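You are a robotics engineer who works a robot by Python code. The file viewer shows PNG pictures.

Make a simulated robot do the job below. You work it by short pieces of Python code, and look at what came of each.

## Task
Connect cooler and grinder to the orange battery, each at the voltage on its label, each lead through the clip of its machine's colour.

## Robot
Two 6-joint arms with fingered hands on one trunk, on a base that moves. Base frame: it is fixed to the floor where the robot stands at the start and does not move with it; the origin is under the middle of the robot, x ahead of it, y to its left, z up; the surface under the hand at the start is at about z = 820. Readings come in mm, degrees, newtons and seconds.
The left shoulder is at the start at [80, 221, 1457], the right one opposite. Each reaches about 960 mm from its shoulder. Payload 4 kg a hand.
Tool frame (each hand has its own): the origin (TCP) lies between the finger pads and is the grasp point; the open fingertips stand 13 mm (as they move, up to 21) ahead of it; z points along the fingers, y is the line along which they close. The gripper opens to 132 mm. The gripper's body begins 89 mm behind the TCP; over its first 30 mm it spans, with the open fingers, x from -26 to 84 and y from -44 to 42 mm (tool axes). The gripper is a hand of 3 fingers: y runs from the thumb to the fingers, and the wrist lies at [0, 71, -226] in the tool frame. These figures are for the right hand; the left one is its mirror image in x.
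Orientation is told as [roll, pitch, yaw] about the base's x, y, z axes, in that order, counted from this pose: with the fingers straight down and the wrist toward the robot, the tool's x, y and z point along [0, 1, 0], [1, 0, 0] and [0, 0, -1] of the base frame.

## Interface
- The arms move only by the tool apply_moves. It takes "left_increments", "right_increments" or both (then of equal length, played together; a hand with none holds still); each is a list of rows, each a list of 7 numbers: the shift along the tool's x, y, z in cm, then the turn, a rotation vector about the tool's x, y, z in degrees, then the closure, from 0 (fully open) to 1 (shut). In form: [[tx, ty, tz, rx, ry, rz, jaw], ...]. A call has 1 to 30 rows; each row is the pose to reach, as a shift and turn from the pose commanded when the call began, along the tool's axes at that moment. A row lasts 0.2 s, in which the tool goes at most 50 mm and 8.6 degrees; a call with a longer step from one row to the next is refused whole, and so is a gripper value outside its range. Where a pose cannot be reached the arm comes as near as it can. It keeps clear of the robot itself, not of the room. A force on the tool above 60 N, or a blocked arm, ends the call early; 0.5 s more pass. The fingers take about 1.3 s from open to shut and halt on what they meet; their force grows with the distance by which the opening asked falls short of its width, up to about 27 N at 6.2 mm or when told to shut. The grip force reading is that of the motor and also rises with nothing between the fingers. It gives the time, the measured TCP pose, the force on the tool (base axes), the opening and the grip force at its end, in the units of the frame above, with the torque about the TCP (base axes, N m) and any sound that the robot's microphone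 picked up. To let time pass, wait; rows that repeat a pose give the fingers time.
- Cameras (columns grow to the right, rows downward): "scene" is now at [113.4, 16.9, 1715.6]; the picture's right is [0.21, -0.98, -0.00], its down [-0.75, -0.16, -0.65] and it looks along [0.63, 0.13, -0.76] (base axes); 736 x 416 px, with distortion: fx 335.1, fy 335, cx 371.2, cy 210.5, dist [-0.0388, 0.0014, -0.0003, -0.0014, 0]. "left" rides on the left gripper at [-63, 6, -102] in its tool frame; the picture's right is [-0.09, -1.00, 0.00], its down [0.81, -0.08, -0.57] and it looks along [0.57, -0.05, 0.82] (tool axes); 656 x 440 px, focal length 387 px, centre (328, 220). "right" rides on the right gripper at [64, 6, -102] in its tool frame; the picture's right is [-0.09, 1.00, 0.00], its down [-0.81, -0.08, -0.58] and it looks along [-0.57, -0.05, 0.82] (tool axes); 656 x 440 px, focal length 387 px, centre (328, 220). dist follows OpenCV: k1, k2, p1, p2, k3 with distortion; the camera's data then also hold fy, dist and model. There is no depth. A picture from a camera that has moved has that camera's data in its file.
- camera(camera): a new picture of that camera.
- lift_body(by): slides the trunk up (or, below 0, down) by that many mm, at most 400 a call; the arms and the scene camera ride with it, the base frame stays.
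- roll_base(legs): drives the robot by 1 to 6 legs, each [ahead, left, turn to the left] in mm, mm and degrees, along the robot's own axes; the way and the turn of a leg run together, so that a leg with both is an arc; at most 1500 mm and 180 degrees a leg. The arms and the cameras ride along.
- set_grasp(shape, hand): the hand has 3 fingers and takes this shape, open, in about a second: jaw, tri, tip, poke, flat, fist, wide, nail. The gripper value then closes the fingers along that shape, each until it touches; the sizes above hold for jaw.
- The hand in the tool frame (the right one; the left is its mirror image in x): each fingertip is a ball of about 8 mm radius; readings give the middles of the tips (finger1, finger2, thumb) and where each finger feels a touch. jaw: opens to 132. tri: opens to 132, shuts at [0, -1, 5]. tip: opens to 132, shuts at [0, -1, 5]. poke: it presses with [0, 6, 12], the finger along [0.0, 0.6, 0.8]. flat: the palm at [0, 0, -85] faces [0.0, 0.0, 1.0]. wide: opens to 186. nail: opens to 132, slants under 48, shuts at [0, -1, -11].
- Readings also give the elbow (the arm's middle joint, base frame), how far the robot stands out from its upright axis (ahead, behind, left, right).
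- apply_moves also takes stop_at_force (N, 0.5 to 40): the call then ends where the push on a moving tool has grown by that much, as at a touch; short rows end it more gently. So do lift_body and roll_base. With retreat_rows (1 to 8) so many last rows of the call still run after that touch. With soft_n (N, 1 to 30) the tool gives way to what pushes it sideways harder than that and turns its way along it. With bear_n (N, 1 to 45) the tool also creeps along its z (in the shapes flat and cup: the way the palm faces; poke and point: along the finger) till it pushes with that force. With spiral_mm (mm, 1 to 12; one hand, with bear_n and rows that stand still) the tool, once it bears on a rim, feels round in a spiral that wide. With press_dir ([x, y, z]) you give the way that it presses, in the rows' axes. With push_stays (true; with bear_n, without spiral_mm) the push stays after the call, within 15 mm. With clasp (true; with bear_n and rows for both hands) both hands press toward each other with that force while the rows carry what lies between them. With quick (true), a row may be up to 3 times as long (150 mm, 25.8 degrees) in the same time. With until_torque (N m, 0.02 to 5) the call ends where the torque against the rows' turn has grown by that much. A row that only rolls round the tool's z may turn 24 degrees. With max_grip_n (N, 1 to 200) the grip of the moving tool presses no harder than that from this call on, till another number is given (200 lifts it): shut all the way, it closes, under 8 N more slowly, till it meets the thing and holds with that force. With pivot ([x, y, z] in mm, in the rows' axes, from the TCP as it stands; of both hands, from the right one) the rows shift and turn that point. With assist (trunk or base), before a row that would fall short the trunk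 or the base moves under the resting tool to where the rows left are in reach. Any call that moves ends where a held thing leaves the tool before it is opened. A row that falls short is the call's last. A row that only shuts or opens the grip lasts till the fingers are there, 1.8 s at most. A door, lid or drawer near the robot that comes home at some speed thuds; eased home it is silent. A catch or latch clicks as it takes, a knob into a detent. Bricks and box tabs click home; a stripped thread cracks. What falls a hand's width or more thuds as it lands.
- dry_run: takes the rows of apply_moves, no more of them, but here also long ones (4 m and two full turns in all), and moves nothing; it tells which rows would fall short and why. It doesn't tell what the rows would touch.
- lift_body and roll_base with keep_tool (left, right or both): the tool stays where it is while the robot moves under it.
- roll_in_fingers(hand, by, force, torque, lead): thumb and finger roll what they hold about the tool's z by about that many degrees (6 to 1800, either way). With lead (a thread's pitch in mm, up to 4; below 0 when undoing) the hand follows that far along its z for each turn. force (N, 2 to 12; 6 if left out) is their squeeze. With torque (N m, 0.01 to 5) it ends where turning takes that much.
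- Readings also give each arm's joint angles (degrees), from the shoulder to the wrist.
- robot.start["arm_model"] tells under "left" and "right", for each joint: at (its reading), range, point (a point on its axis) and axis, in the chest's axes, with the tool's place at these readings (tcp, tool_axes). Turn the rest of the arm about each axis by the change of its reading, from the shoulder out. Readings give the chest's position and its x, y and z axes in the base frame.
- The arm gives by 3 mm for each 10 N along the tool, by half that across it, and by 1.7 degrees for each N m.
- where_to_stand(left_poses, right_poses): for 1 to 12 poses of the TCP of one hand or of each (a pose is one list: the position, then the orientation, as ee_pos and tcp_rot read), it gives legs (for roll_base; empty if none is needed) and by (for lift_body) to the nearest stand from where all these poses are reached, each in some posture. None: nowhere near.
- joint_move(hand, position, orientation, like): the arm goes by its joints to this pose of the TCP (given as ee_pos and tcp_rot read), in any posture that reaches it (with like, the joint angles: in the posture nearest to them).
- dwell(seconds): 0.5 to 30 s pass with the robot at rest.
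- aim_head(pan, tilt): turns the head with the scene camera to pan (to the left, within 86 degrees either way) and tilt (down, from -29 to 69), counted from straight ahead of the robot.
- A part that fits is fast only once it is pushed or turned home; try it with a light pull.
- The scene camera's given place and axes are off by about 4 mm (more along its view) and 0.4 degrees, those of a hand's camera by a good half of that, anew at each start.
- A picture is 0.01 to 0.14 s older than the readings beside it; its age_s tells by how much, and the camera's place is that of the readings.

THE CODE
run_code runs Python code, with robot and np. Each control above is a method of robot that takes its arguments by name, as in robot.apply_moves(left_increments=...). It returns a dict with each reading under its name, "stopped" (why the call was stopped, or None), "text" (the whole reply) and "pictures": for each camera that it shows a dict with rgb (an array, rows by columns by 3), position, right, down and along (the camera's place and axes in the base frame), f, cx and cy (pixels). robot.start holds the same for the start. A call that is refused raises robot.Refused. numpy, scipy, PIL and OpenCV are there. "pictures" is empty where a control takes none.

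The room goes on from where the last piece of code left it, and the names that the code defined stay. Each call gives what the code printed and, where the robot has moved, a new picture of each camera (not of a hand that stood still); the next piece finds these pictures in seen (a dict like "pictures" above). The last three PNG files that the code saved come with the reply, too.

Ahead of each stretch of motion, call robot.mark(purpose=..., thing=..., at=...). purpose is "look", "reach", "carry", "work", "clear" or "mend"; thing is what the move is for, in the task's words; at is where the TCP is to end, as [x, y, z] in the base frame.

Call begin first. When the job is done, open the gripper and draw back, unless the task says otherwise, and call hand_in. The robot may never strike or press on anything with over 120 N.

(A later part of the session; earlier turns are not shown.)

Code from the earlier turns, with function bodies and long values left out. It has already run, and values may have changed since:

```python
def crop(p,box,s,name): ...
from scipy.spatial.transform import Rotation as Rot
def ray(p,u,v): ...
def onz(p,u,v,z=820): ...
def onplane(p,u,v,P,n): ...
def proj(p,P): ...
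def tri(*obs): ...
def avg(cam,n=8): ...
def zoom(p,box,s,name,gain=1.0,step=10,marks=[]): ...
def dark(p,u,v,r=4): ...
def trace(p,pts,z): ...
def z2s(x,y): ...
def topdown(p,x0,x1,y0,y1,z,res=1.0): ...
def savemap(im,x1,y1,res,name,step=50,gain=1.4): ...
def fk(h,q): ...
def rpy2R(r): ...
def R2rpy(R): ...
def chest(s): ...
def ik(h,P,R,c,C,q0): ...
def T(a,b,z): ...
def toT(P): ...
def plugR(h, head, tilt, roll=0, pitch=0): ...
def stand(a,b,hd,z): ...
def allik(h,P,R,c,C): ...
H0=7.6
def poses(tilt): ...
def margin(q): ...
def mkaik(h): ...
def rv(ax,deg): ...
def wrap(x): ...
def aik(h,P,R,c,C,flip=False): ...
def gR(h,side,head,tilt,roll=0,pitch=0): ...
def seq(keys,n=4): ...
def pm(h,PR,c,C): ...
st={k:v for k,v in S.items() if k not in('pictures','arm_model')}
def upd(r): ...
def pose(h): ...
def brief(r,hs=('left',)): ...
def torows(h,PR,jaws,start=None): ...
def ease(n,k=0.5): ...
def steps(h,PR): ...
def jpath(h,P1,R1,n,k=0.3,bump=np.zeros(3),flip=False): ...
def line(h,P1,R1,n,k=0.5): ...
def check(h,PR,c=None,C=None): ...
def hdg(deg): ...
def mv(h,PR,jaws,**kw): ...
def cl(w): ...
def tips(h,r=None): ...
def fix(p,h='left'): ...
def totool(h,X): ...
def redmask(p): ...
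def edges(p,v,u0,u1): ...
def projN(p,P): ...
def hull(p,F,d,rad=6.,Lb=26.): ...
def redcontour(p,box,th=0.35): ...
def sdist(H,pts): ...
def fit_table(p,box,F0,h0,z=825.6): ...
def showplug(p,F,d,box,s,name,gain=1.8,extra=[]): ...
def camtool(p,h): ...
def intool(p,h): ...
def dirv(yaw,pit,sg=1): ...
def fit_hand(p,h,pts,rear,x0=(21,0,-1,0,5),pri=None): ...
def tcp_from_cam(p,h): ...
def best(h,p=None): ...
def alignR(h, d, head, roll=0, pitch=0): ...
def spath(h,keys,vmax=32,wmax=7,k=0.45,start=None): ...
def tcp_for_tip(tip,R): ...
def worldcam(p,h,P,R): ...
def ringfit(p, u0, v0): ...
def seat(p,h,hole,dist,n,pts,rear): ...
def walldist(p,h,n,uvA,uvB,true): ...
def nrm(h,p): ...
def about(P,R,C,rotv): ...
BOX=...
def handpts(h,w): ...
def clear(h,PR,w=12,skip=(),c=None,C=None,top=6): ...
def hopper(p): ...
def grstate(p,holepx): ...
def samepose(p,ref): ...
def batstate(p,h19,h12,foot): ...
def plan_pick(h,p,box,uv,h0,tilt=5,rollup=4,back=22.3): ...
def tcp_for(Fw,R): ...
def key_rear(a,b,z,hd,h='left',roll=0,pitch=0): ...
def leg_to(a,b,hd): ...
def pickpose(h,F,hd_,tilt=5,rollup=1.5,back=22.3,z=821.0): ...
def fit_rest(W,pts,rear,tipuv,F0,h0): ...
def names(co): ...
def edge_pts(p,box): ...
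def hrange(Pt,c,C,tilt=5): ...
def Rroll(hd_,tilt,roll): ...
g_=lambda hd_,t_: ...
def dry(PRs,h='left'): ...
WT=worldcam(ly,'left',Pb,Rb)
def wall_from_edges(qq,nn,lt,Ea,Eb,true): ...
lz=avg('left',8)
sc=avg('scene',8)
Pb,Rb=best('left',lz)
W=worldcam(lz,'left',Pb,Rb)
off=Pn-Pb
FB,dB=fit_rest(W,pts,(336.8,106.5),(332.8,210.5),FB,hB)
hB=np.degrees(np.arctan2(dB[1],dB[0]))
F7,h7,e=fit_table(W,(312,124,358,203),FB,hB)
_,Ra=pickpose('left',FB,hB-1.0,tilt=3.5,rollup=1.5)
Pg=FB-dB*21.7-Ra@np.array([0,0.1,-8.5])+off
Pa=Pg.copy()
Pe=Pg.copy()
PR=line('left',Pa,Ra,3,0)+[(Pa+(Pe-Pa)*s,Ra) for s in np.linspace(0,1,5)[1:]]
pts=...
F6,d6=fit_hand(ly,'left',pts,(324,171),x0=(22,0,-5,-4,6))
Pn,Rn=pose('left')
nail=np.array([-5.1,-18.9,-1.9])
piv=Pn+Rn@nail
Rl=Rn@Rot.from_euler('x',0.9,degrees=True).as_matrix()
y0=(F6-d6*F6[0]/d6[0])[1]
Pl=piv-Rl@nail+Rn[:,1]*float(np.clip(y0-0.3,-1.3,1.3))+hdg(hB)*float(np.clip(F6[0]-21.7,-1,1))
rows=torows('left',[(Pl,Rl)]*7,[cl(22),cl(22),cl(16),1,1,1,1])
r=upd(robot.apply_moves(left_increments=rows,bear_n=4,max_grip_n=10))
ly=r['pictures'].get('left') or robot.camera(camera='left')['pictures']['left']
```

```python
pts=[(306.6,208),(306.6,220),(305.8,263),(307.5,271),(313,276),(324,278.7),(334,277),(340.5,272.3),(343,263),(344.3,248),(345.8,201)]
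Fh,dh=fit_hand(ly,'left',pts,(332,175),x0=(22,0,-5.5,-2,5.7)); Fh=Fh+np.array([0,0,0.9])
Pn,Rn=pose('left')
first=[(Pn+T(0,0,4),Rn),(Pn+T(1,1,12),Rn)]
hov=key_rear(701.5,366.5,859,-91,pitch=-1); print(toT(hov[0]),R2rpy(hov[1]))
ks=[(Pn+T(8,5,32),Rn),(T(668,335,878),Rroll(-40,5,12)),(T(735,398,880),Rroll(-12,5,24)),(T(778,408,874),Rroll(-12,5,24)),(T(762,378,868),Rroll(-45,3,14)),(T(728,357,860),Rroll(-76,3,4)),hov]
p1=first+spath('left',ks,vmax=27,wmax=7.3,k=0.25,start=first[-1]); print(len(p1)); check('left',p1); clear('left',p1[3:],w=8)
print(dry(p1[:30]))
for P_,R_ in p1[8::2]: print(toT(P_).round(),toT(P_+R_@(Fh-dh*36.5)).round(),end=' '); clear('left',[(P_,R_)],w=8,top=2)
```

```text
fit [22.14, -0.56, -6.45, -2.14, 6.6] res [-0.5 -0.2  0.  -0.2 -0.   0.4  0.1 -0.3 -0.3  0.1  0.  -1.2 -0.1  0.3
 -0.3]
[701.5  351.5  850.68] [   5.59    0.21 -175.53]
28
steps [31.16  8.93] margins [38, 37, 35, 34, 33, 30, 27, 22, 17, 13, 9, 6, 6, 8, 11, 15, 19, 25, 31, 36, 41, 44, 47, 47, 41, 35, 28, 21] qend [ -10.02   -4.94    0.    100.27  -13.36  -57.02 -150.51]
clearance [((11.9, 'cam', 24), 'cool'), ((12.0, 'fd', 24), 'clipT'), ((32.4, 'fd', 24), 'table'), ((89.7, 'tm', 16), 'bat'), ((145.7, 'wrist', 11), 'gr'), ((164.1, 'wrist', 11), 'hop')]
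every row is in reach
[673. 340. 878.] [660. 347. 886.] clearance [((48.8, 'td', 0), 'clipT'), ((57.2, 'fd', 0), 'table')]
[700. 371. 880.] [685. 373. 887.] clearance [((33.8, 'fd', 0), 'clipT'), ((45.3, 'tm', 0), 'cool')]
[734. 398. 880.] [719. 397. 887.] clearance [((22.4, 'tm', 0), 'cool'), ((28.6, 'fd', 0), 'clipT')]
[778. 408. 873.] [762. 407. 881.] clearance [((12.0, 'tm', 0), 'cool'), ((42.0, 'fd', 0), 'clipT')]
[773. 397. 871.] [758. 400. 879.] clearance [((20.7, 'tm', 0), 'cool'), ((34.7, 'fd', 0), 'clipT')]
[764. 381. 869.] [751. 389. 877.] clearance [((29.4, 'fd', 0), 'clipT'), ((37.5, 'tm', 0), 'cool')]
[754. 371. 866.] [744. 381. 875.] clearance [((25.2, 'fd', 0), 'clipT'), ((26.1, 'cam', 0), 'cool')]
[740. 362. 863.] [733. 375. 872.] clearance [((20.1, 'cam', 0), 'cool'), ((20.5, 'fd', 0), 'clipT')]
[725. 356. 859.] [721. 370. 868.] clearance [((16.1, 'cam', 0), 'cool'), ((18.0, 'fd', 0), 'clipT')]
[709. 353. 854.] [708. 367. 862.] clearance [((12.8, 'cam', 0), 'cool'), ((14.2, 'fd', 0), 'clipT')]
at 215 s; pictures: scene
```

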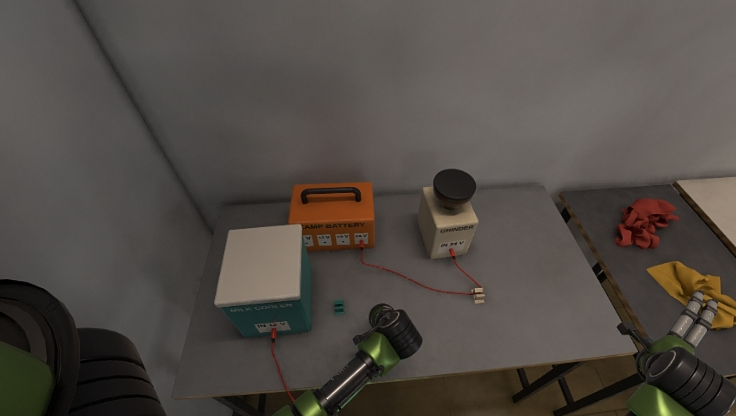

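```python
ks=[(Pn+T(8,5,32),Rn),(T(668,335,878),Rroll(-42,5,11)),(T(735,398,880),Rroll(-17,5,23)),(T(774,403,874),Rroll(-20,5,22)),(T(764,378,868),Rroll(-47,3,13)),(T(730,357,860),Rroll(-76,3,4)),hov]
p1=first+spath('left',ks,vmax=26,wmax=6.7,k=0.25,start=first[-1]); print(len(p1)); check('left',p1); clear('left',p1[3:],w=8,top=3)
d_=dry(p1); print(d_); assert d_.startswith('every') and len(p1)<=30 and steps('left',p1)[1]<8.6
robot.mark(purpose='carry',thing='short lead into the teal clip',at=[float(x) for x in hov[0]-[0,0,28]])
r=mv('left',p1,1,max_grip_n=7)
lz=r['pictures'].get('left') or robot.camera(camera='left')['pictures']['left']
zoom(lz,(200,0,460,300),3.6,'b.png',2.0,step=20)
```

```text
28
steps [27.63  8.52] margins [38, 37, 36, 35, 33, 31, 28, 24, 20, 15, 12, 9, 9, 13, 17, 21, 25, 30, 35, 39, 43, 46, 48, 45, 39, 33, 27, 21] qend [ -10.02   -4.94    0.    100.27  -13.36  -57.02 -150.51]
clearance [((11.9, 'cam', 24), 'cool'), ((12.0, 'fd', 24), 'clipT'), ((32.4, 'fd', 24), 'table')]
every row is in reach
t 221.6 stopped None
left T [701.5  351.11 848.6 ] rot [5.6, 0.1, -175.6] F_T [-0.59  0.08 -0.6 ] M [0.04, -0.01, 0.0] w 6.2 g 6.7 q [-10.2, -5.4, 0.0, 100.9, -13.4, -57.1, -150.5] tips [[-11.7, 11.1, -10.6], [11.6, 11.0, -9.7], [0.0, -11.1, -12.7]]
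   left_touch [[-10.4, 4.7, -9.2], [11.2, 6.0, -8.9], [-0.3, -5.1, -9.9]]
   left joints allow a turn about the tool's z of [10.0, -100.0]
at 222 s; pictures: scene, left, b.png
```

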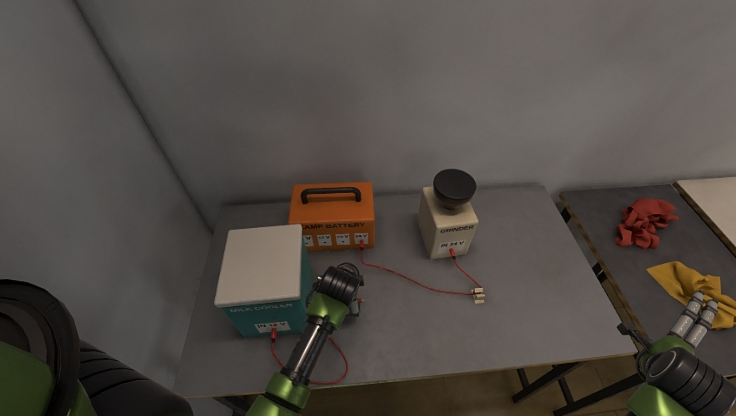

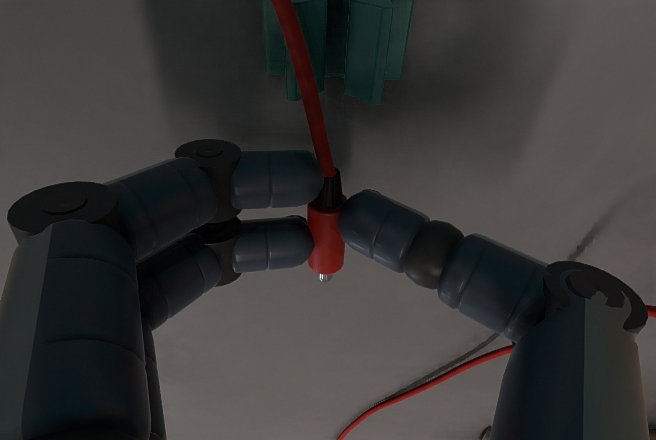

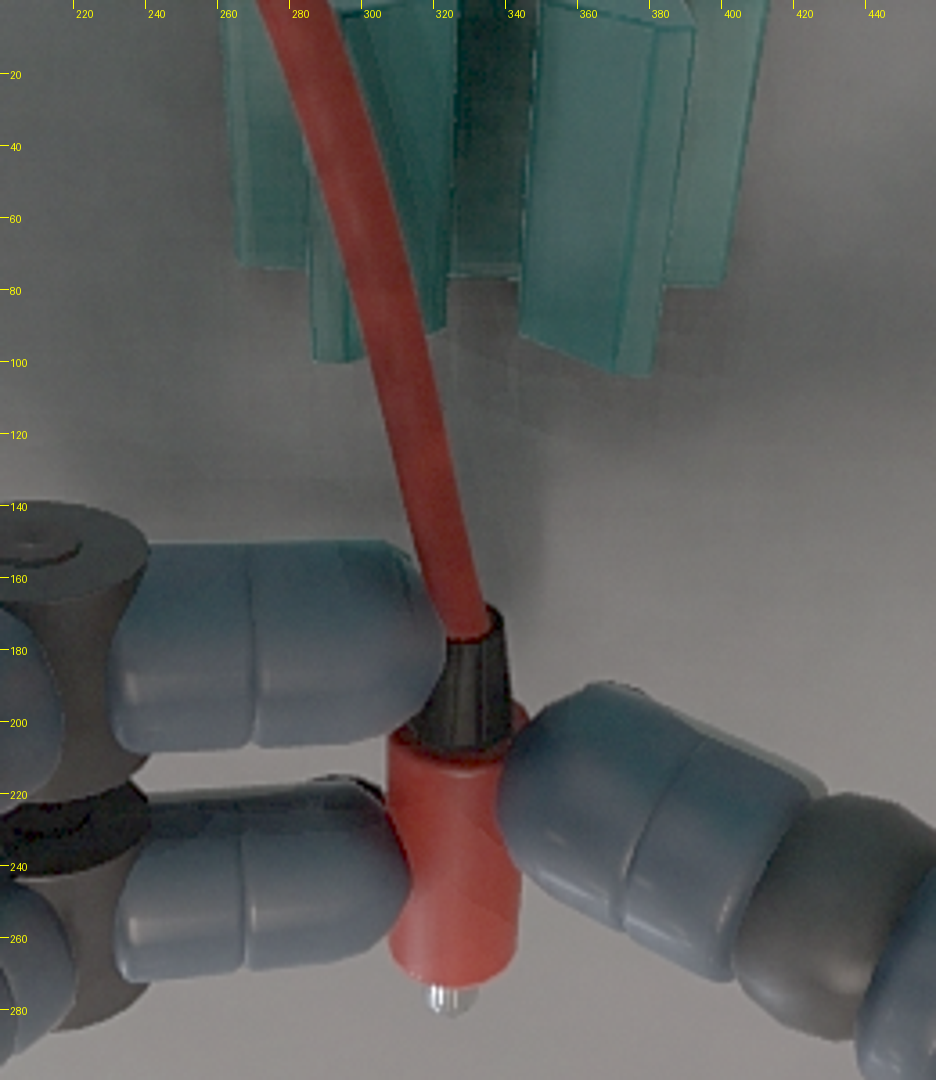

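```python
Pb,Rb=best('left',lz); W=worldcam(lz,'left',Pb,Rb); print(toT(Pb))
X1,e1=tri((W,380.5,104),(WT,472.5,229.3)); X2,e2=tri((W,343.5,92.5),(WT,467,208.5)); X3,e3=tri((W,265.5,73.5),(WT,445.8,158.3)); print('far lip',toT(X1),e1,'far throat',toT(X2),e2,'plate',toT(X3),e3)
zt=toT(X2)[2]
for nm,uv in [('thrNR',(323.5,91)),('thrFR',(343.5,92.5)),('thrNL',(326.5,0)),('thrFL',(348,0))]: print(nm,toT(onz(W,*uv,zt)))
pts=[(307.2,208),(307.4,220),(307.5,259),(309.5,266.5),(315,271.3),(325,273.6),(334,272.3),(341,267.3),(343.3,258),(344.6,246),(346,199)]
Fh,dh=fit_hand(lz,'left',pts,(331,172),x0=(22,0,-4,-3,6))
rear=Pb+Rb@(Fh-dh*36.5); print('rear',toT(rear),'dir',toT(Rb@dh))
for uv,dz in [((328,174),0),((318,130),0),((310,92),0.5),((297,45),1.5),((281.5,0),3.5)]: print(uv,toT(onz(W,*uv,rear[2]-dz)))
```

```text
[701.82 351.17 850.03]
far lip [714.86 380.36 844.6 ] [0.2, 0.2] far throat [704.78 380.8  838.08] [0.5, 0.5] plate [680.34 378.74 820.74] [0.3, 0.3]
thrNR [699.28 380.51 838.08]
thrFR [704.99 380.29 838.08]
thrNL [699.38 403.44 838.08]
thrFL [704.66 403.63 838.08]
fit [23.02, -1.03, -3.06, -3.08, 6.76] res [-0.3 -0.1  0.1  0.   0.   0.3  0.  -0.1  0.  -0.1  0.4 -1.1  0.   0.3
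  0.3]
rear [701.65 365.03 856.07] dir [-0.   -1.   -0.02]
(328, 174) [701.26 364.42 856.07]
(318, 130) [698.25 377.68 856.07]
(310, 92) [696.15 387.3  855.57]
(297, 45) [693.16 397.54 854.57]
(281.5, 0) [689.87 405.92 852.57]
at 222 s; pictures: none, as the robot has not moved
```

```python
Pn,Rn=pose('left'); off=Pn-Pb
kA=key_rear(705.6,364.5,849,-99,pitch=0); kB=key_rear(705.6,364.5,840,-99.5,pitch=1); kC=key_rear(705.0,364.5,829.5,-99,pitch=1.5)
PR=spath('left',[(k_[0]+off,k_[1]) for k_ in (kA,kB,kC)],vmax=6,wmax=4,k=0.3); print(len(PR),toT(PR[-1][0])); check('left',PR); clear('left',[(p_-off,r_) for p_,r_ in PR],w=6,top=3)
d_=dry(PR); print(d_); assert d_.startswith('every')
robot.mark(purpose='work',thing='short lead into the teal clip',at=[float(x) for x in PR[-1][0]])
r=mv('left',PR,1,stop_at_force=4)
lz=r['pictures'].get('left') or robot.camera(camera='left')['pictures']['left']
zoom(lz,(200,0,460,300),3.6,'b.png',2.2,step=20)
```

```text
7 [702.68 350.45 822.68]
steps [5.4  3.49] margins [18, 12, 8, 7, 7, 7, 7] qend [  -6.61   -5.03    0.     95.47   -1.76  -49.47 -164.63]
clearance [((2.6, 'fd', 4), 'clipT'), ((5.2, 'fd', 6), 'table'), ((8.8, 'cam', 6), 'cool')]
every row is in reach
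t 223.5 stopped None
left T [702.5  351.07 821.7 ] rot [8.1, 0.3, 175.7] F_T [ 0.98 -0.23 -0.2 ] M [-0.04, 0.01, 0.0] w 6.2 g 6.8 q [-6.7, -5.6, 0.0, 96.4, -2.1, -49.8, -164.4] tips [[-11.7, 11.1, -10.6], [11.6, 11.0, -9.7], [0.0, -11.1, -12.7]]
   left_touch [[-10.5, 4.2, -9.3], [11.4, 5.9, -8.8], [0.2, -5.5, -10.1]]
   left joints allow a turn about the tool's z of [0.0, -120.0]
at 224 s; pictures: scene, left, b.png
```

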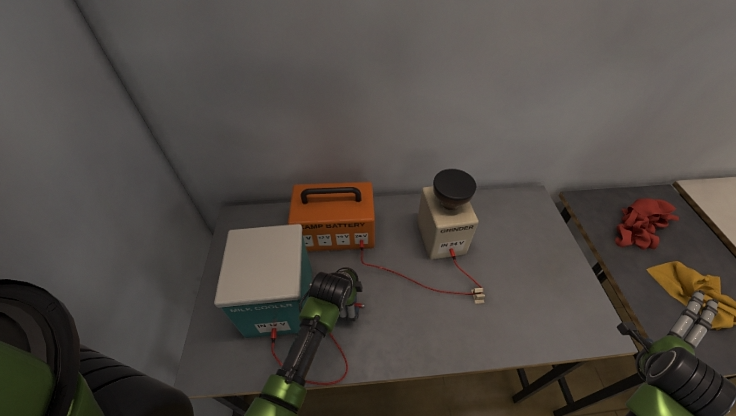

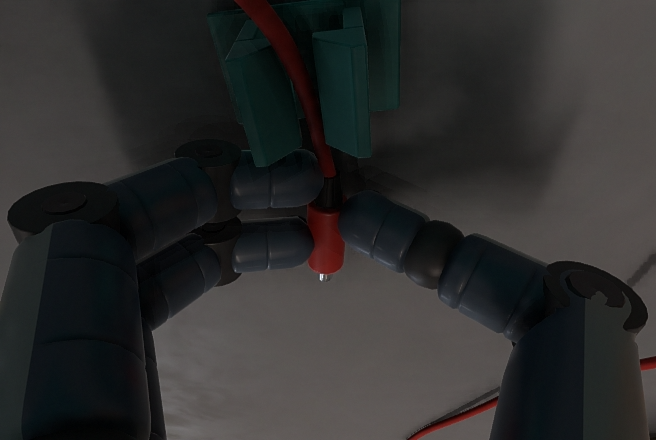

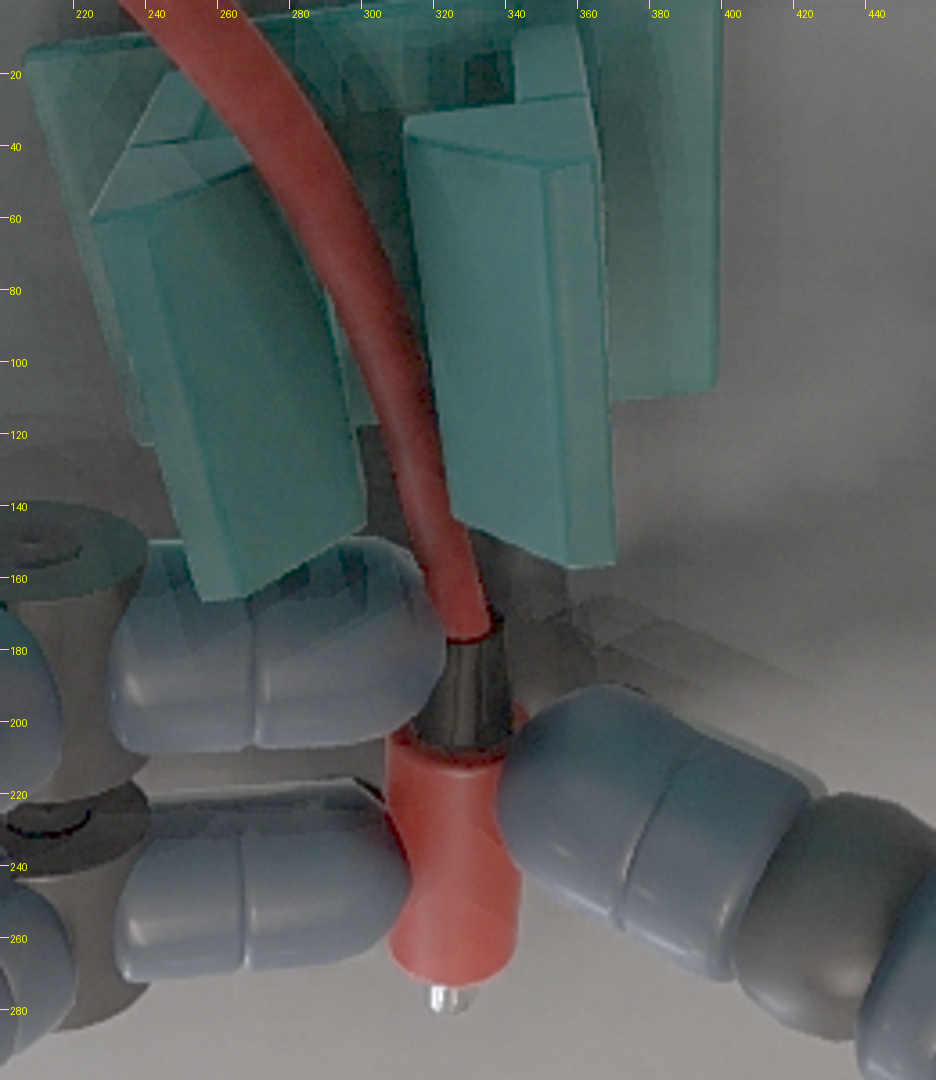

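```python
Pn,Rn=pose('left')
PR=[(Pn+T(-7*s,0,-1.5*s),Rn) for s in (0.25,0.6,0.9,1.0)]
clear('left',PR,w=6,top=3); check('left',PR)
r=mv('left',PR,1,stop_at_force=4)
lz=r['pictures'].get('left') or robot.camera(camera='left')['pictures']['left']
zoom(lz,(200,0,460,300),3.6,'b.png',2.2,step=20)
```

```text
clearance [((1.3, 'fd', 3), 'table'), ((3.0, 'fd', 0), 'clipT'), ((8.5, 'cam', 0), 'cool')]
steps [2.51 0.  ] margins [8, 8, 8, 8] qend [  -7.     -5.85    0.     95.92   -2.35  -49.3  -163.91]
t 228.2 stopped None
left T [696.1  350.72 821.7 ] rot [8.1, 0.3, 175.7] F_T [-0.26 -0.47  0.  ] M [-0.03, 0.01, -0.01] w 6.2 g 7.1 q [-7.3, -6.5, 0.0, 97.3, -2.6, -49.8, -163.5] tips [[-11.7, 11.1, -10.6], [11.6, 11.0, -9.7], [0.0, -11.1, -12.7]]
   left_touch [[-11.1, 4.3, -9.4], [11.2, 5.6, -8.7], [-0.6, -5.3, -10.3]]
   left joints allow a turn about the tool's z of [0.0, -120.0]
at 229 s; pictures: scene, left, b.png
```

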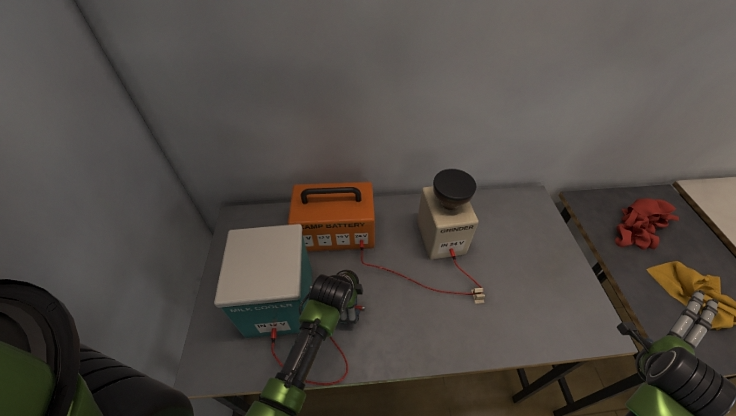

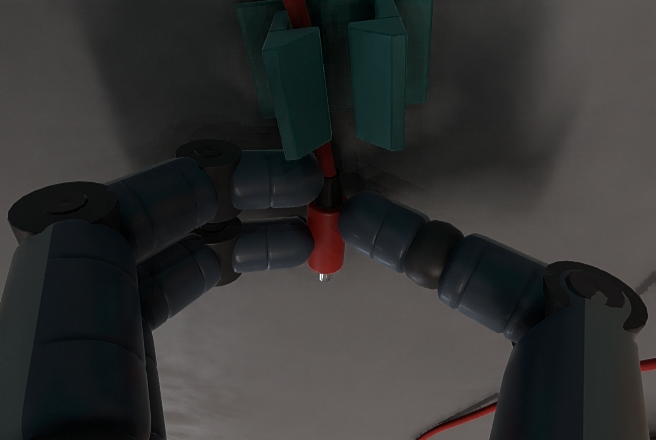

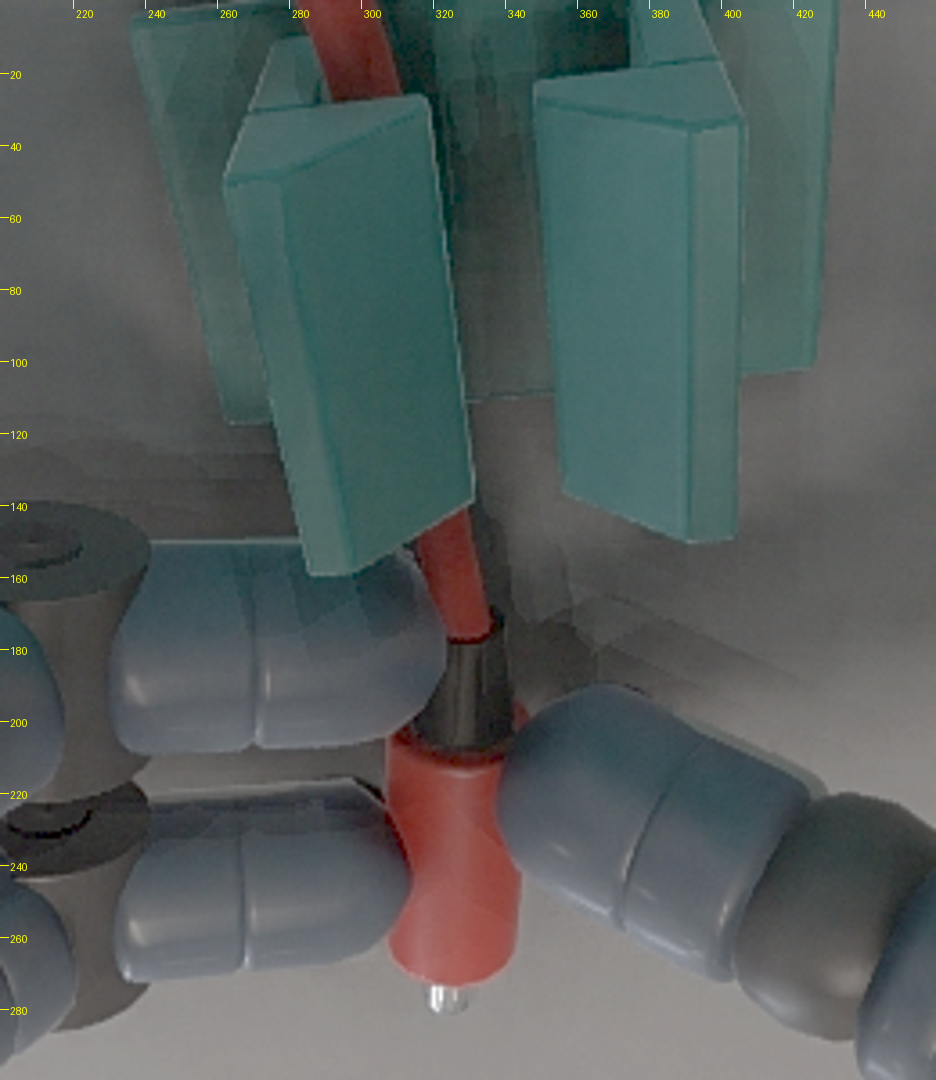

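```python
Xb,eb=tri((sc,361.5,262.5),(WT,411,357)); Xc,ec=tri((sc,361,248),(WT,434,393)); print(toT(Xb),eb,toT(Xc),ec)
LL=np.array([[893,316,868.5],[857,316,868],toT(Xb),[800,240,835],[779,193,824],[742,134,822]]); LL=np.vstack([LL[i]+(LL[i+1]-LL[i])*t for i in range(5) for t in np.linspace(0,1,8)])
def leadclear(PRs):
    hp=handpts('left',6); X0=np.array([a_ for a_,_,_ in hp]+[Fh,Fh+dh*9]); rad=np.array([b_ for _,b_,_ in hp]+[6,3])
    return [round(float((np.linalg.norm(toT(P_+X0@R_.T)[:,None]-LL[None],axis=2)-rad[:,None]-3).min())) for P_,R_ in PRs]
HB=-1.3; nb=T(np.cos(np.radians(HB)),np.sin(np.radians(HB)),0); lfb=np.cross([0,0,1],nb); Sb=T(894,427,868.5)
Rin=alignR('left',dh,H0+HB,22,0.5); Pt=Sb-nb*(10.5+11)-Rin@Fh; print(toT(Pt),R2rpy(Rin),toT(Rin@[0,0,-100]))
ks=[key_rear(703,320,831,-94,pitch=1),key_rear(712,262,840,-80,pitch=1),key_rear(730,236,856,-58,roll=4),key_rear(760,292,878,-34,roll=12),key_rear(786,362,880,-14,roll=20),key_rear(816,415,871,-4,roll=22),(Pt,Rin)]
p2=spath('left',ks,vmax=22,wmax=6.5,k=0.3); print(len(p2)); check('left',p2); clear('left',p2[2:],w=6,top=4); print(leadclear(p2))
clear('left',[(Pt+nb*21.5,Rin)],w=6,top=3); print(aik('left',Pt+nb*25,Rin,*chest(st)))
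print([round(float(np.linalg.norm(toT(P_+R_@(Fh-dh*36.5))-[707,380,828]))) for P_,R_ in p2])
```

```text
[816.1  313.45 858.97] [1.0, 1.0] [862.62 314.06 867.96] [1.7, 1.7]
[850.09 430.35 863.05] [  6.05  22.36 -86.8 ] [-13.42 -36.91  91.97]
23
steps [23.37  6.46] margins [13, 18, 24, 31, 39, 48, 52, 48, 44, 40, 35, 31, 28, 24, 21, 18, 16, 15, 14, 14, 14, 15, 16] qend [-10.09  32.52   0.    43.63 -58.83 -98.74 -63.22]
clearance [((-4.0, 'tm', 19), 'cool'), ((6.7, 'fd', 0), 'table'), ((24.3, 'fd', 20), 'bat'), ((47.8, 'fm', 0), 'clipT')]
[54, 50, 46, 42, 40, 39, 40, 42, 36, 34, 35, 36, 32, 25, 19, 14, 21, 20, 27, 34, 39, 44, 48]
clearance [((2.8, 'fd', 0), 'bat'), ((18.5, 'tp', 0), 'cool'), ((38.8, 'fd', 0), 'table')]
(array([ -9.01,  40.08,   0.  ,  30.03, -58.59, -94.72, -58.56]), np.float64(5.861119112582931))
[30, 45, 61, 80, 100, 117, 127, 137, 144, 149, 145, 134, 122, 112, 104, 97, 95, 97, 102, 110, 119, 131, 144]
at 229 s; pictures: none, as the robot has not moved
```

```python
zoom(WT,(560,0,656,330),3,'a.png',2.2,step=20)
zoom(sc,(285,215,345,335),7,'b.png',1.5,step=10)
c,C=chest(st)
for rl in (25,30,35,40):
    Ri=alignR('left',dh,H0+HB,rl,0.5); out_=[]
    print('roll',rl,'margins',[round(aik('left',Sb-nb*g0-Ri@Fh,Ri,c-[0,0,dz_],C)[1]) for dz_ in (0,40) for g0 in (21,-5)])
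    for g0 in (40,21,0): clear('left',[(Sb-nb*g0-Ri@Fh,Ri)],w=6,top=2)
```

```text
roll 25 margins [12, 0, 11, 14]
clearance [((-8.7, 'tm', 0), 'cool'), ((37.2, 'fd', 0), 'table')]
clearance [((-1.0, 'tm', 0), 'cool'), ((23.8, 'fd', 0), 'bat')]
clearance [((2.8, 'fd', 0), 'bat'), ((19.4, 'tm', 0), 'cool')]
roll 30 margins [3, -9, 10, 6]
clearance [((-3.5, 'tm', 0), 'cool'), ((34.5, 'fd', 0), 'table')]
clearance [((1.7, 'tm', 0), 'cool'), ((23.8, 'fd', 0), 'bat')]
clearance [((2.8, 'fd', 0), 'bat'), ((20.5, 'tm', 0), 'cool')]
roll 35 margins [-6, -18, 10, -3]
clearance [((1.9, 'tm', 0), 'cool'), ((31.9, 'fd', 0), 'table')]
clearance [((5.7, 'tm', 0), 'cool'), ((23.8, 'fd', 0), 'bat')]
clearance [((2.8, 'fd', 0), 'bat'), ((22.5, 'tm', 0), 'cool')]
roll 40 margins [-16, -28, 0, -12]
clearance [((7.4, 'tm', 0), 'cool'), ((29.3, 'fd', 0), 'table')]
clearance [((10.4, 'tm', 0), 'cool'), ((23.8, 'fd', 0), 'bat')]
clearance [((2.8, 'fd', 0), 'bat'), ((25.1, 'tm', 0), 'cool')]
at 229 s; pictures: a.png, b.png
```

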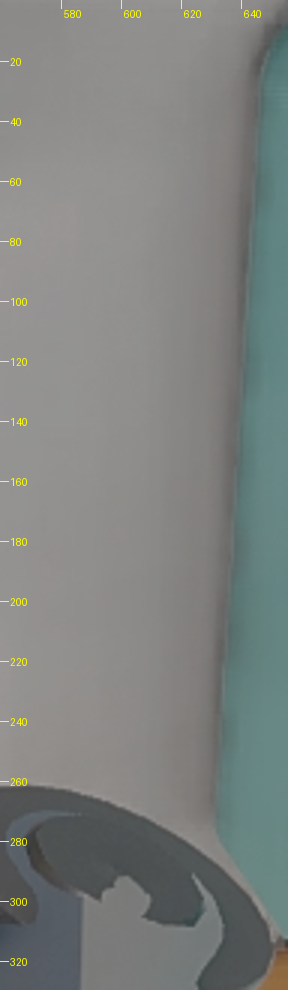

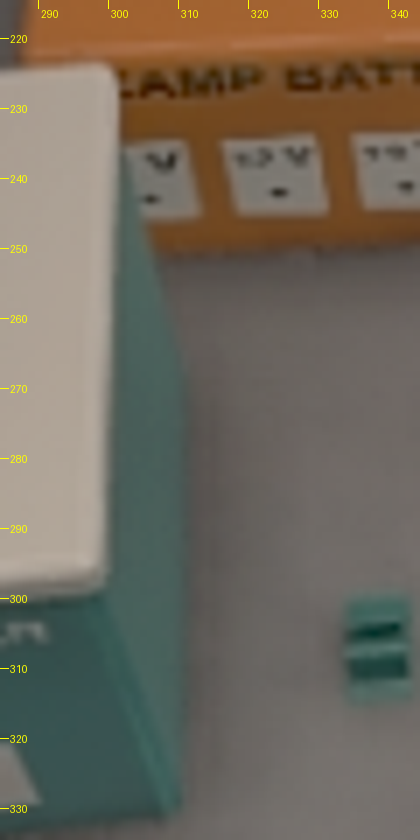

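```python
for uv in [(646,25),(641,130),(634.5,220),(631.5,272),(638,290),(649,306)]: print(uv,toT(onz(WT,*uv,823)))
print('scene',[toT(onz(sc,*uv,z_)).round(1).tolist() for uv,z_ in [((310.3,329),823),((311,268),823),((300.5,224.3),1046),((298.5,295),1046)]])
print('12V',toT(onz(sc,324.5,241.9,868.5)),'5V',toT(onz(sc,306,242.7,868.5)),'cooler socket',toT(onz(sc,273.4,328.4,868.5)))
Xs,es=tri((sc,311,268),(WT,631.5,273)); print(toT(Xs),es)
```

```text
(646, 25) [647.4  469.75 823.  ]
(641, 130) [702.7  471.57 823.  ]
(634.5, 220) [772.26 472.65 823.  ]
(631.5, 272) [828.77 474.   823.  ]
(638, 290) [854.69 479.58 823.  ]
(649, 306) [881.81 488.69 823.  ]
scene [[642.7, 466.2, 823.0], [833.0, 468.7, 823.0], [827.6, 464.3, 1046.0], [632.1, 460.0, 1046.0]]
12V [894.32 422.61 868.5 ] 5V [896.42 479.24 868.5 ] cooler socket [634.31 553.96 868.5 ]
[831.8  471.49 822.87] [3.0, 3.0]
at 229 s; pictures: none, as the robot has not moved
```

```python
BOX['cool']=[(634,836),(471,652),(820,1028)]; BOX['lid']=[(631,838),(465,655),(1028,1050)]; BOX['bat']=[(894,1052),(278,520),(820,970)]
Sb=T(896,427.3,868.5)
Rin=alignR('left',dh,H0+HB,26,0.5); Pt=Sb-nb*(10.5+10)-Rin@Fh; print(toT(Pt),R2rpy(Rin))
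ka=[key_rear(701,335,830,-96,pitch=1),key_rear(708,275,836,-84,pitch=1),key_rear(726,232,854,-62,roll=3)]
pa=spath('left',ka,vmax=20,wmax=6.5,k=0.4); print(len(pa)); check('left',pa); clear('left',pa[1:],w=6,top=3); print(leadclear(pa))
kb=[key_rear(758,288,877,-36,roll=12),key_rear(786,358,880,-15,roll=21),key_rear(818,412,872,-4,roll=26),(Pt,Rin)]
pb=spath('left',kb,vmax=22,wmax=6.5,k=0.45,start=ka[-1]); c,C=chest(st); c2=c-np.array([0,0,40.])
print(len(pb),[round(aik('left',*p_,c2,C)[1]) for p_ in pb],round(aik('left',Pt+nb*26,Rin,c2,C)[1])); clear('left',pb,w=6,top=3,c=c2,C=C); print(leadclear(pb))
d_=dry(pa); print(d_); assert d_.startswith('every')
robot.mark(purpose='work',thing='pull the short lead through the teal clip',at=[float(x) for x in pa[-1][0]])
r=mv('left',pa,1)
if r['stopped'] is None:
    robot.mark(purpose='carry',thing='short lead to the battery, 12 V socket',at=[float(x) for x in Pt])
    r=upd(robot.lift_body(by=-40,keep_tool='left')); brief(r); print(toT(chest(st)[0]))
```

```text
[853.1  430.99 863.22] [  5.81  26.35 -86.87]
10
steps [19.52  5.75] margins [12, 17, 23, 30, 38, 46, 53, 49, 45, 43] qend [ -27.99   12.87    0.     77.96  -40.13  -72.27 -101.48]
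clearance [((5.3, 'fd', 0), 'table'), ((28.9, 'fm', 0), 'clipT'), ((42.5, 'cam', 0), 'cool')]
[55, 51, 47, 43, 41, 39, 40, 42, 37, 34]
15 [36, 33, 30, 27, 24, 21, 18, 15, 12, 11, 10, 9, 10, 11, 11] 12
clearance [((6.8, 'tm', 14), 'cool'), ((23.3, 'fd', 14), 'bat'), ((33.0, 'fd', 0), 'table')]
[36, 37, 37, 37, 32, 26, 19, 13, 19, 19, 26, 30, 35, 41, 45]
every row is in reach
t 231.1 stopped None
left T [730.83 219.37 849.2 ] rot [6.8, 3.6, -147.7] F_T [ 0.2  -0.03  0.6 ] M [-0.06, 0.03, -0.02] w 6.1 g 6.8 q [-28.7, 11.7, 0.0, 80.2, -40.5, -73.1, -101.5] tips [[-11.7, 11.1, -10.6], [11.6, 11.0, -9.7], [0.0, -11.1, -12.7]]
   left_touch [[-11.3, 4.3, -9.6], [10.9, 5.1, -8.7], [-0.1, -5.2, -10.1]]
   left joints allow a turn about the tool's z of [50.0, -90.0]
t 232.4 stopped None
left T [730.59 219.81 848.7 ] rot [6.7, 3.6, -147.7] F_T [ 0.77 -0.3  -0.1 ] M [0.0, -0.03, -0.04] w 6.1 g 7.1 q [-28.7, 11.5, 0.0, 86.7, -39.3, -77.9, -105.8] tips [[-11.7, 11.1, -10.6], [11.6, 11.0, -9.7], [0.0, -11.1, -12.7]]
   left_touch [[-11.1, 4.4, -9.0], [10.7, 5.8, -7.9], [0.2, -4.1, -10.1]]
[ 183.6   348.48 1417.7 ]
at 232 s; pictures: scene, right, left
```

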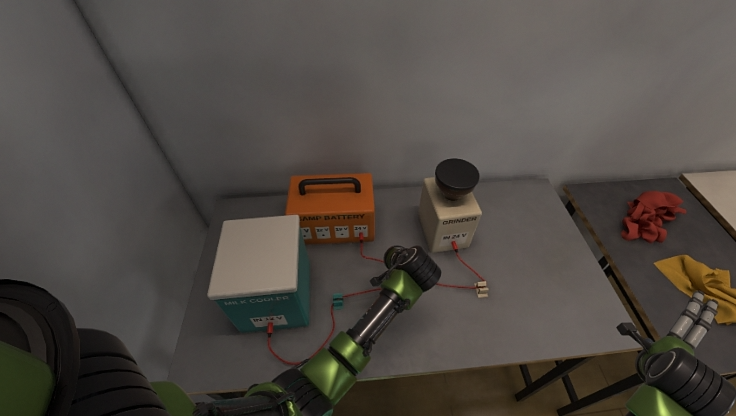

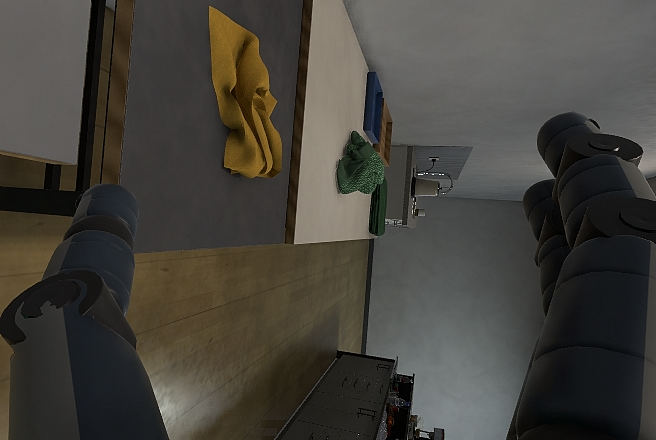

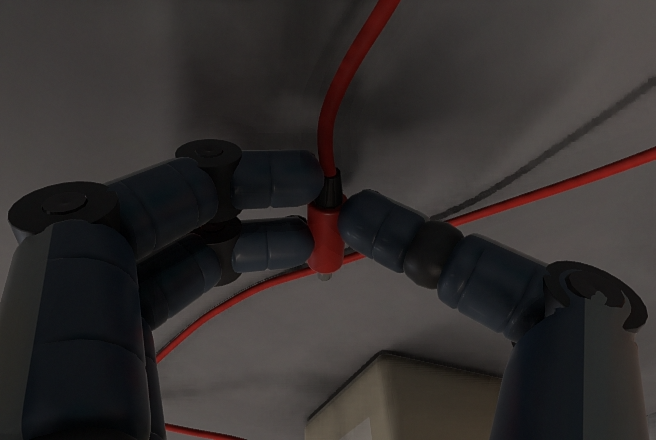

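```python
pb=spath('left',kb,vmax=22,wmax=6.5,k=0.45); check('left',pb)
d_=dry(pb); print(d_); assert d_.startswith('every')
r=mv('left',pb,1)
lz=r['pictures'].get('left') or robot.camera(camera='left')['pictures']['left']
zoom(lz,(200,150,480,440),3.6,'a.png',1.8,step=20)
```

```text
steps [22.67  6.41] margins [36, 33, 30, 27, 24, 21, 18, 15, 13, 11, 10, 10, 10, 11, 11] qend [ -11.03   32.2     0.     49.07  -63.16 -103.51  -68.54]
every row is in reach
t 235.9 stopped None
left T [851.76 430.03 864.  ] rot [5.9, 26.4, -86.8] F_T [-1.06  0.34 -0.7 ] M [0.02, 0.01, 0.0] w 5.6 g 7.2 q [-11.4, 30.6, 0.0, 52.5, -63.7, -104.5, -69.7] tips [[-11.7, 11.1, -10.6], [11.6, 11.0, -9.7], [0.0, -11.1, -12.7]]
   left_touch [[-11.1, 3.7, -9.0], [10.2, 4.8, -5.8], [0.2, -5.0, -9.0]]
   left joints allow a turn about the tool's z of [90.0, -20.0]
at 236 s; pictures: scene, left, a.png
```

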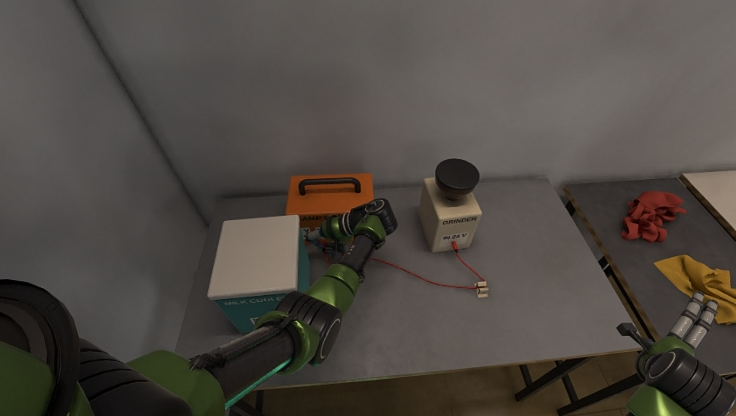

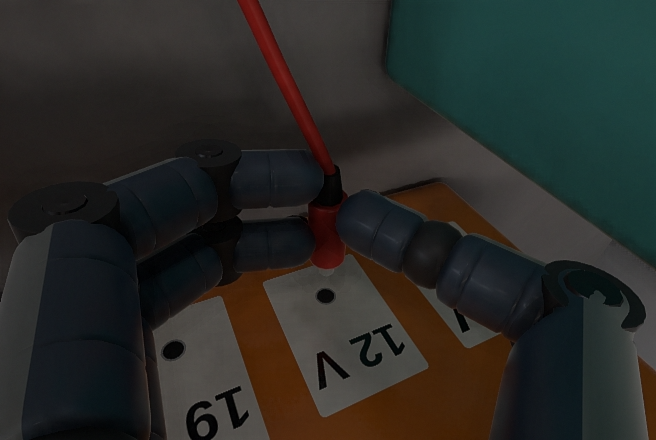

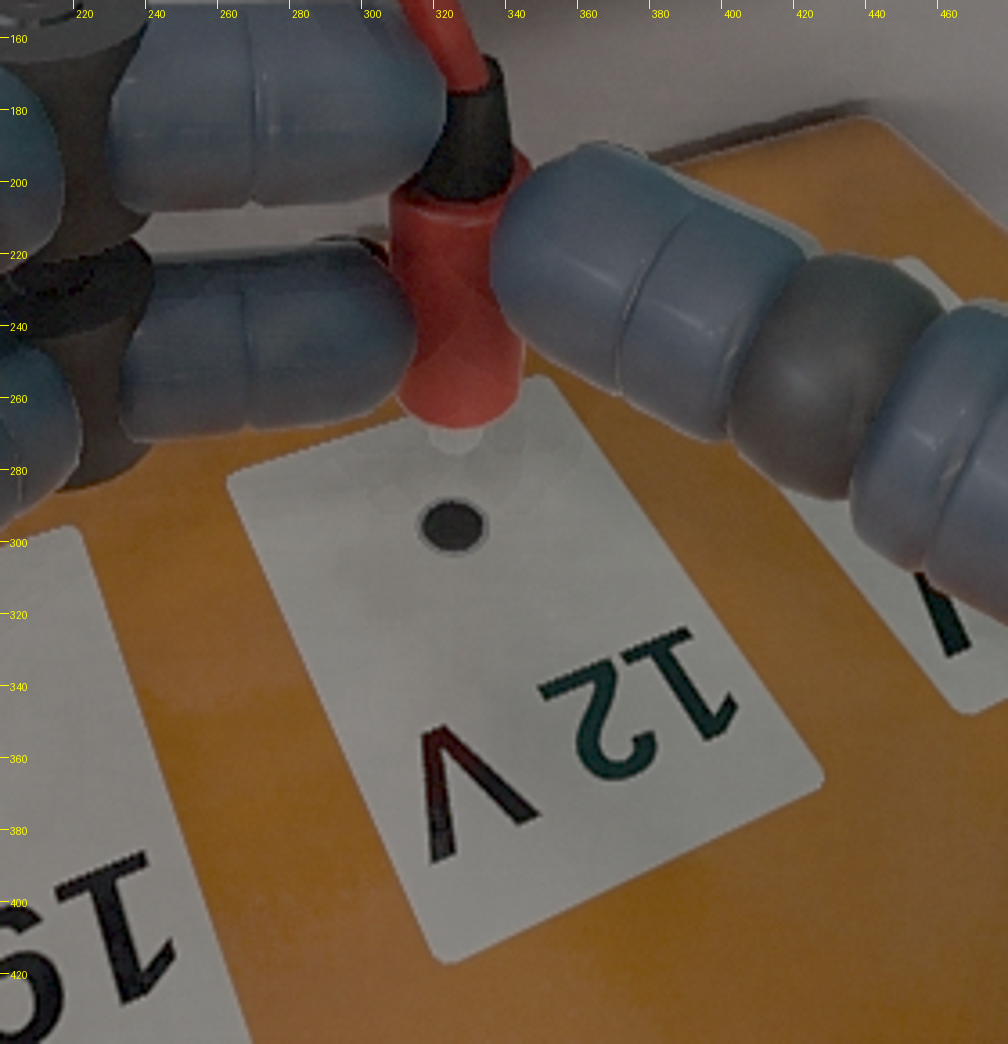

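```python
Pb,Rb=best('left',lz); nn=nb@Rb; qq=intool(lz,'left'); lt=lfb@Rb
wd=wall_from_edges(qq,nn,lt,[(355,259),(426,360.5)],[(264,287),(319,410.5)],39.75); print(wd,toT(Pb))
Hc=onplane(qq,325.3,295.8,nn*wd,nn); H19=onplane(qq,173.5,349.8,nn*wd,nn); print(Hc,toT(Pb+Rb@Hc),toT(Pb+Rb@H19),np.linalg.norm(Hc-H19))
pts=[(308.2,207),(308.4,219),(310.2,259),(313,264),(318,267),(326.5,268.5),(335,267.3),(341.5,263),(344.2,256),(345.3,245),(346,194)]
Fh,dh=fit_hand(lz,'left',pts,(331,169.5),x0=(22.5,-1,-2,-3.5,8))
showplug(qq,Fh,dh,(290,155,365,310),6,'a.png',gain=2.0,extra=[proj(qq,Fh+dh*7.75)])
e=Rb@(Hc-Fh-dh*10.5); print('along',e@nb,'left',e@lfb,'up',e[2],'dir',toT(Rb@dh), 'in tool',Hc-nn*(e@nb)-Fh-dh*10.5)
```

```text
[8.4, 8.4, -24.5, -24.5]
45.9465396691251 [851.37 429.79 864.84]
[45.84 -3.02  3.1 ] [897.29 428.22 867.72] [896.02 372.02 866.89] 56.222873386996866
fit [22.17, -1.41, -1.26, -3.55, 9.12] res [-0.3 -0.2  0.5 -0.2 -0.   0.3  0.  -0.1  0.  -0.1  0.2 -0.7 -0.   0.4
  0.2]
along 13.589400265127031 left 0.7128955399454853 up -0.7192391254353817 dir [ 1.    0.   -0.02] in tool [-0.14 -0.32  0.95]
at 236 s; pictures: a.png
```

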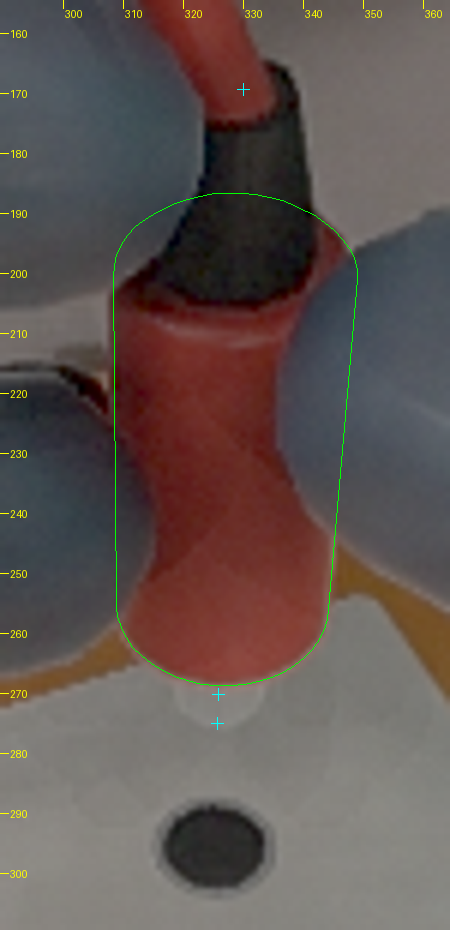

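```python
Pn,Rn=pose('left'); offv=Rn@np.array([0,-0.3,0.2])
PR=[(Pn+nb*s+offv*min(1,s/6.),Rn) for s in (2,5,8,10.5,12.5,14,15.5,17,18.5,20,21.5)]
check('left',PR)
robot.mark(purpose='work',thing='short lead plug into the battery, 12 V socket',at=[float(x) for x in Pn+nb*23])
r=mv('left',PR,1.0,stop_at_force=6,max_grip_n=8)
lz=r['pictures'].get('left') or robot.camera(camera='left')['pictures']['left']
zoom(lz,(270,150,390,320),6,'a.png',gain=2.0,step=10); zoom(lz,(200,220,480,440),3.6,'b.png',1.8,step=20)
```

```text
steps [3.03 0.  ] margins [11, 12, 12, 12, 13, 13, 13, 13, 13, 14, 14] qend [ -10.25   37.3     0.     40.17  -62.72 -101.11  -65.33]
t 238.6 stopped stopped in row 9 (left hand): the held thing left the tool; the commanded pose is now the measured one
left T [867.66 433.55 864.  ] rot [5.8, 26.5, -86.9] F_T [ 0.01 -0.71 -0.1 ] M [0.0, 0.0, 0.0] w 0.0 g 7.8 q [-10.4, 33.8, 0.0, 47.0, -63.4, -102.6, -68.1] tips [[-12.0, 4.7, -10.6], [11.3, 6.1, -12.2], [0.6, -6.2, -13.5]]
   left joints allow a turn about the tool's z of [90.0, -60.0]
   stopped in row 9 (left hand) the held thing left the tool; the commanded pose is now the measured one
at 239 s; pictures: scene, left, a.png, b.png
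```

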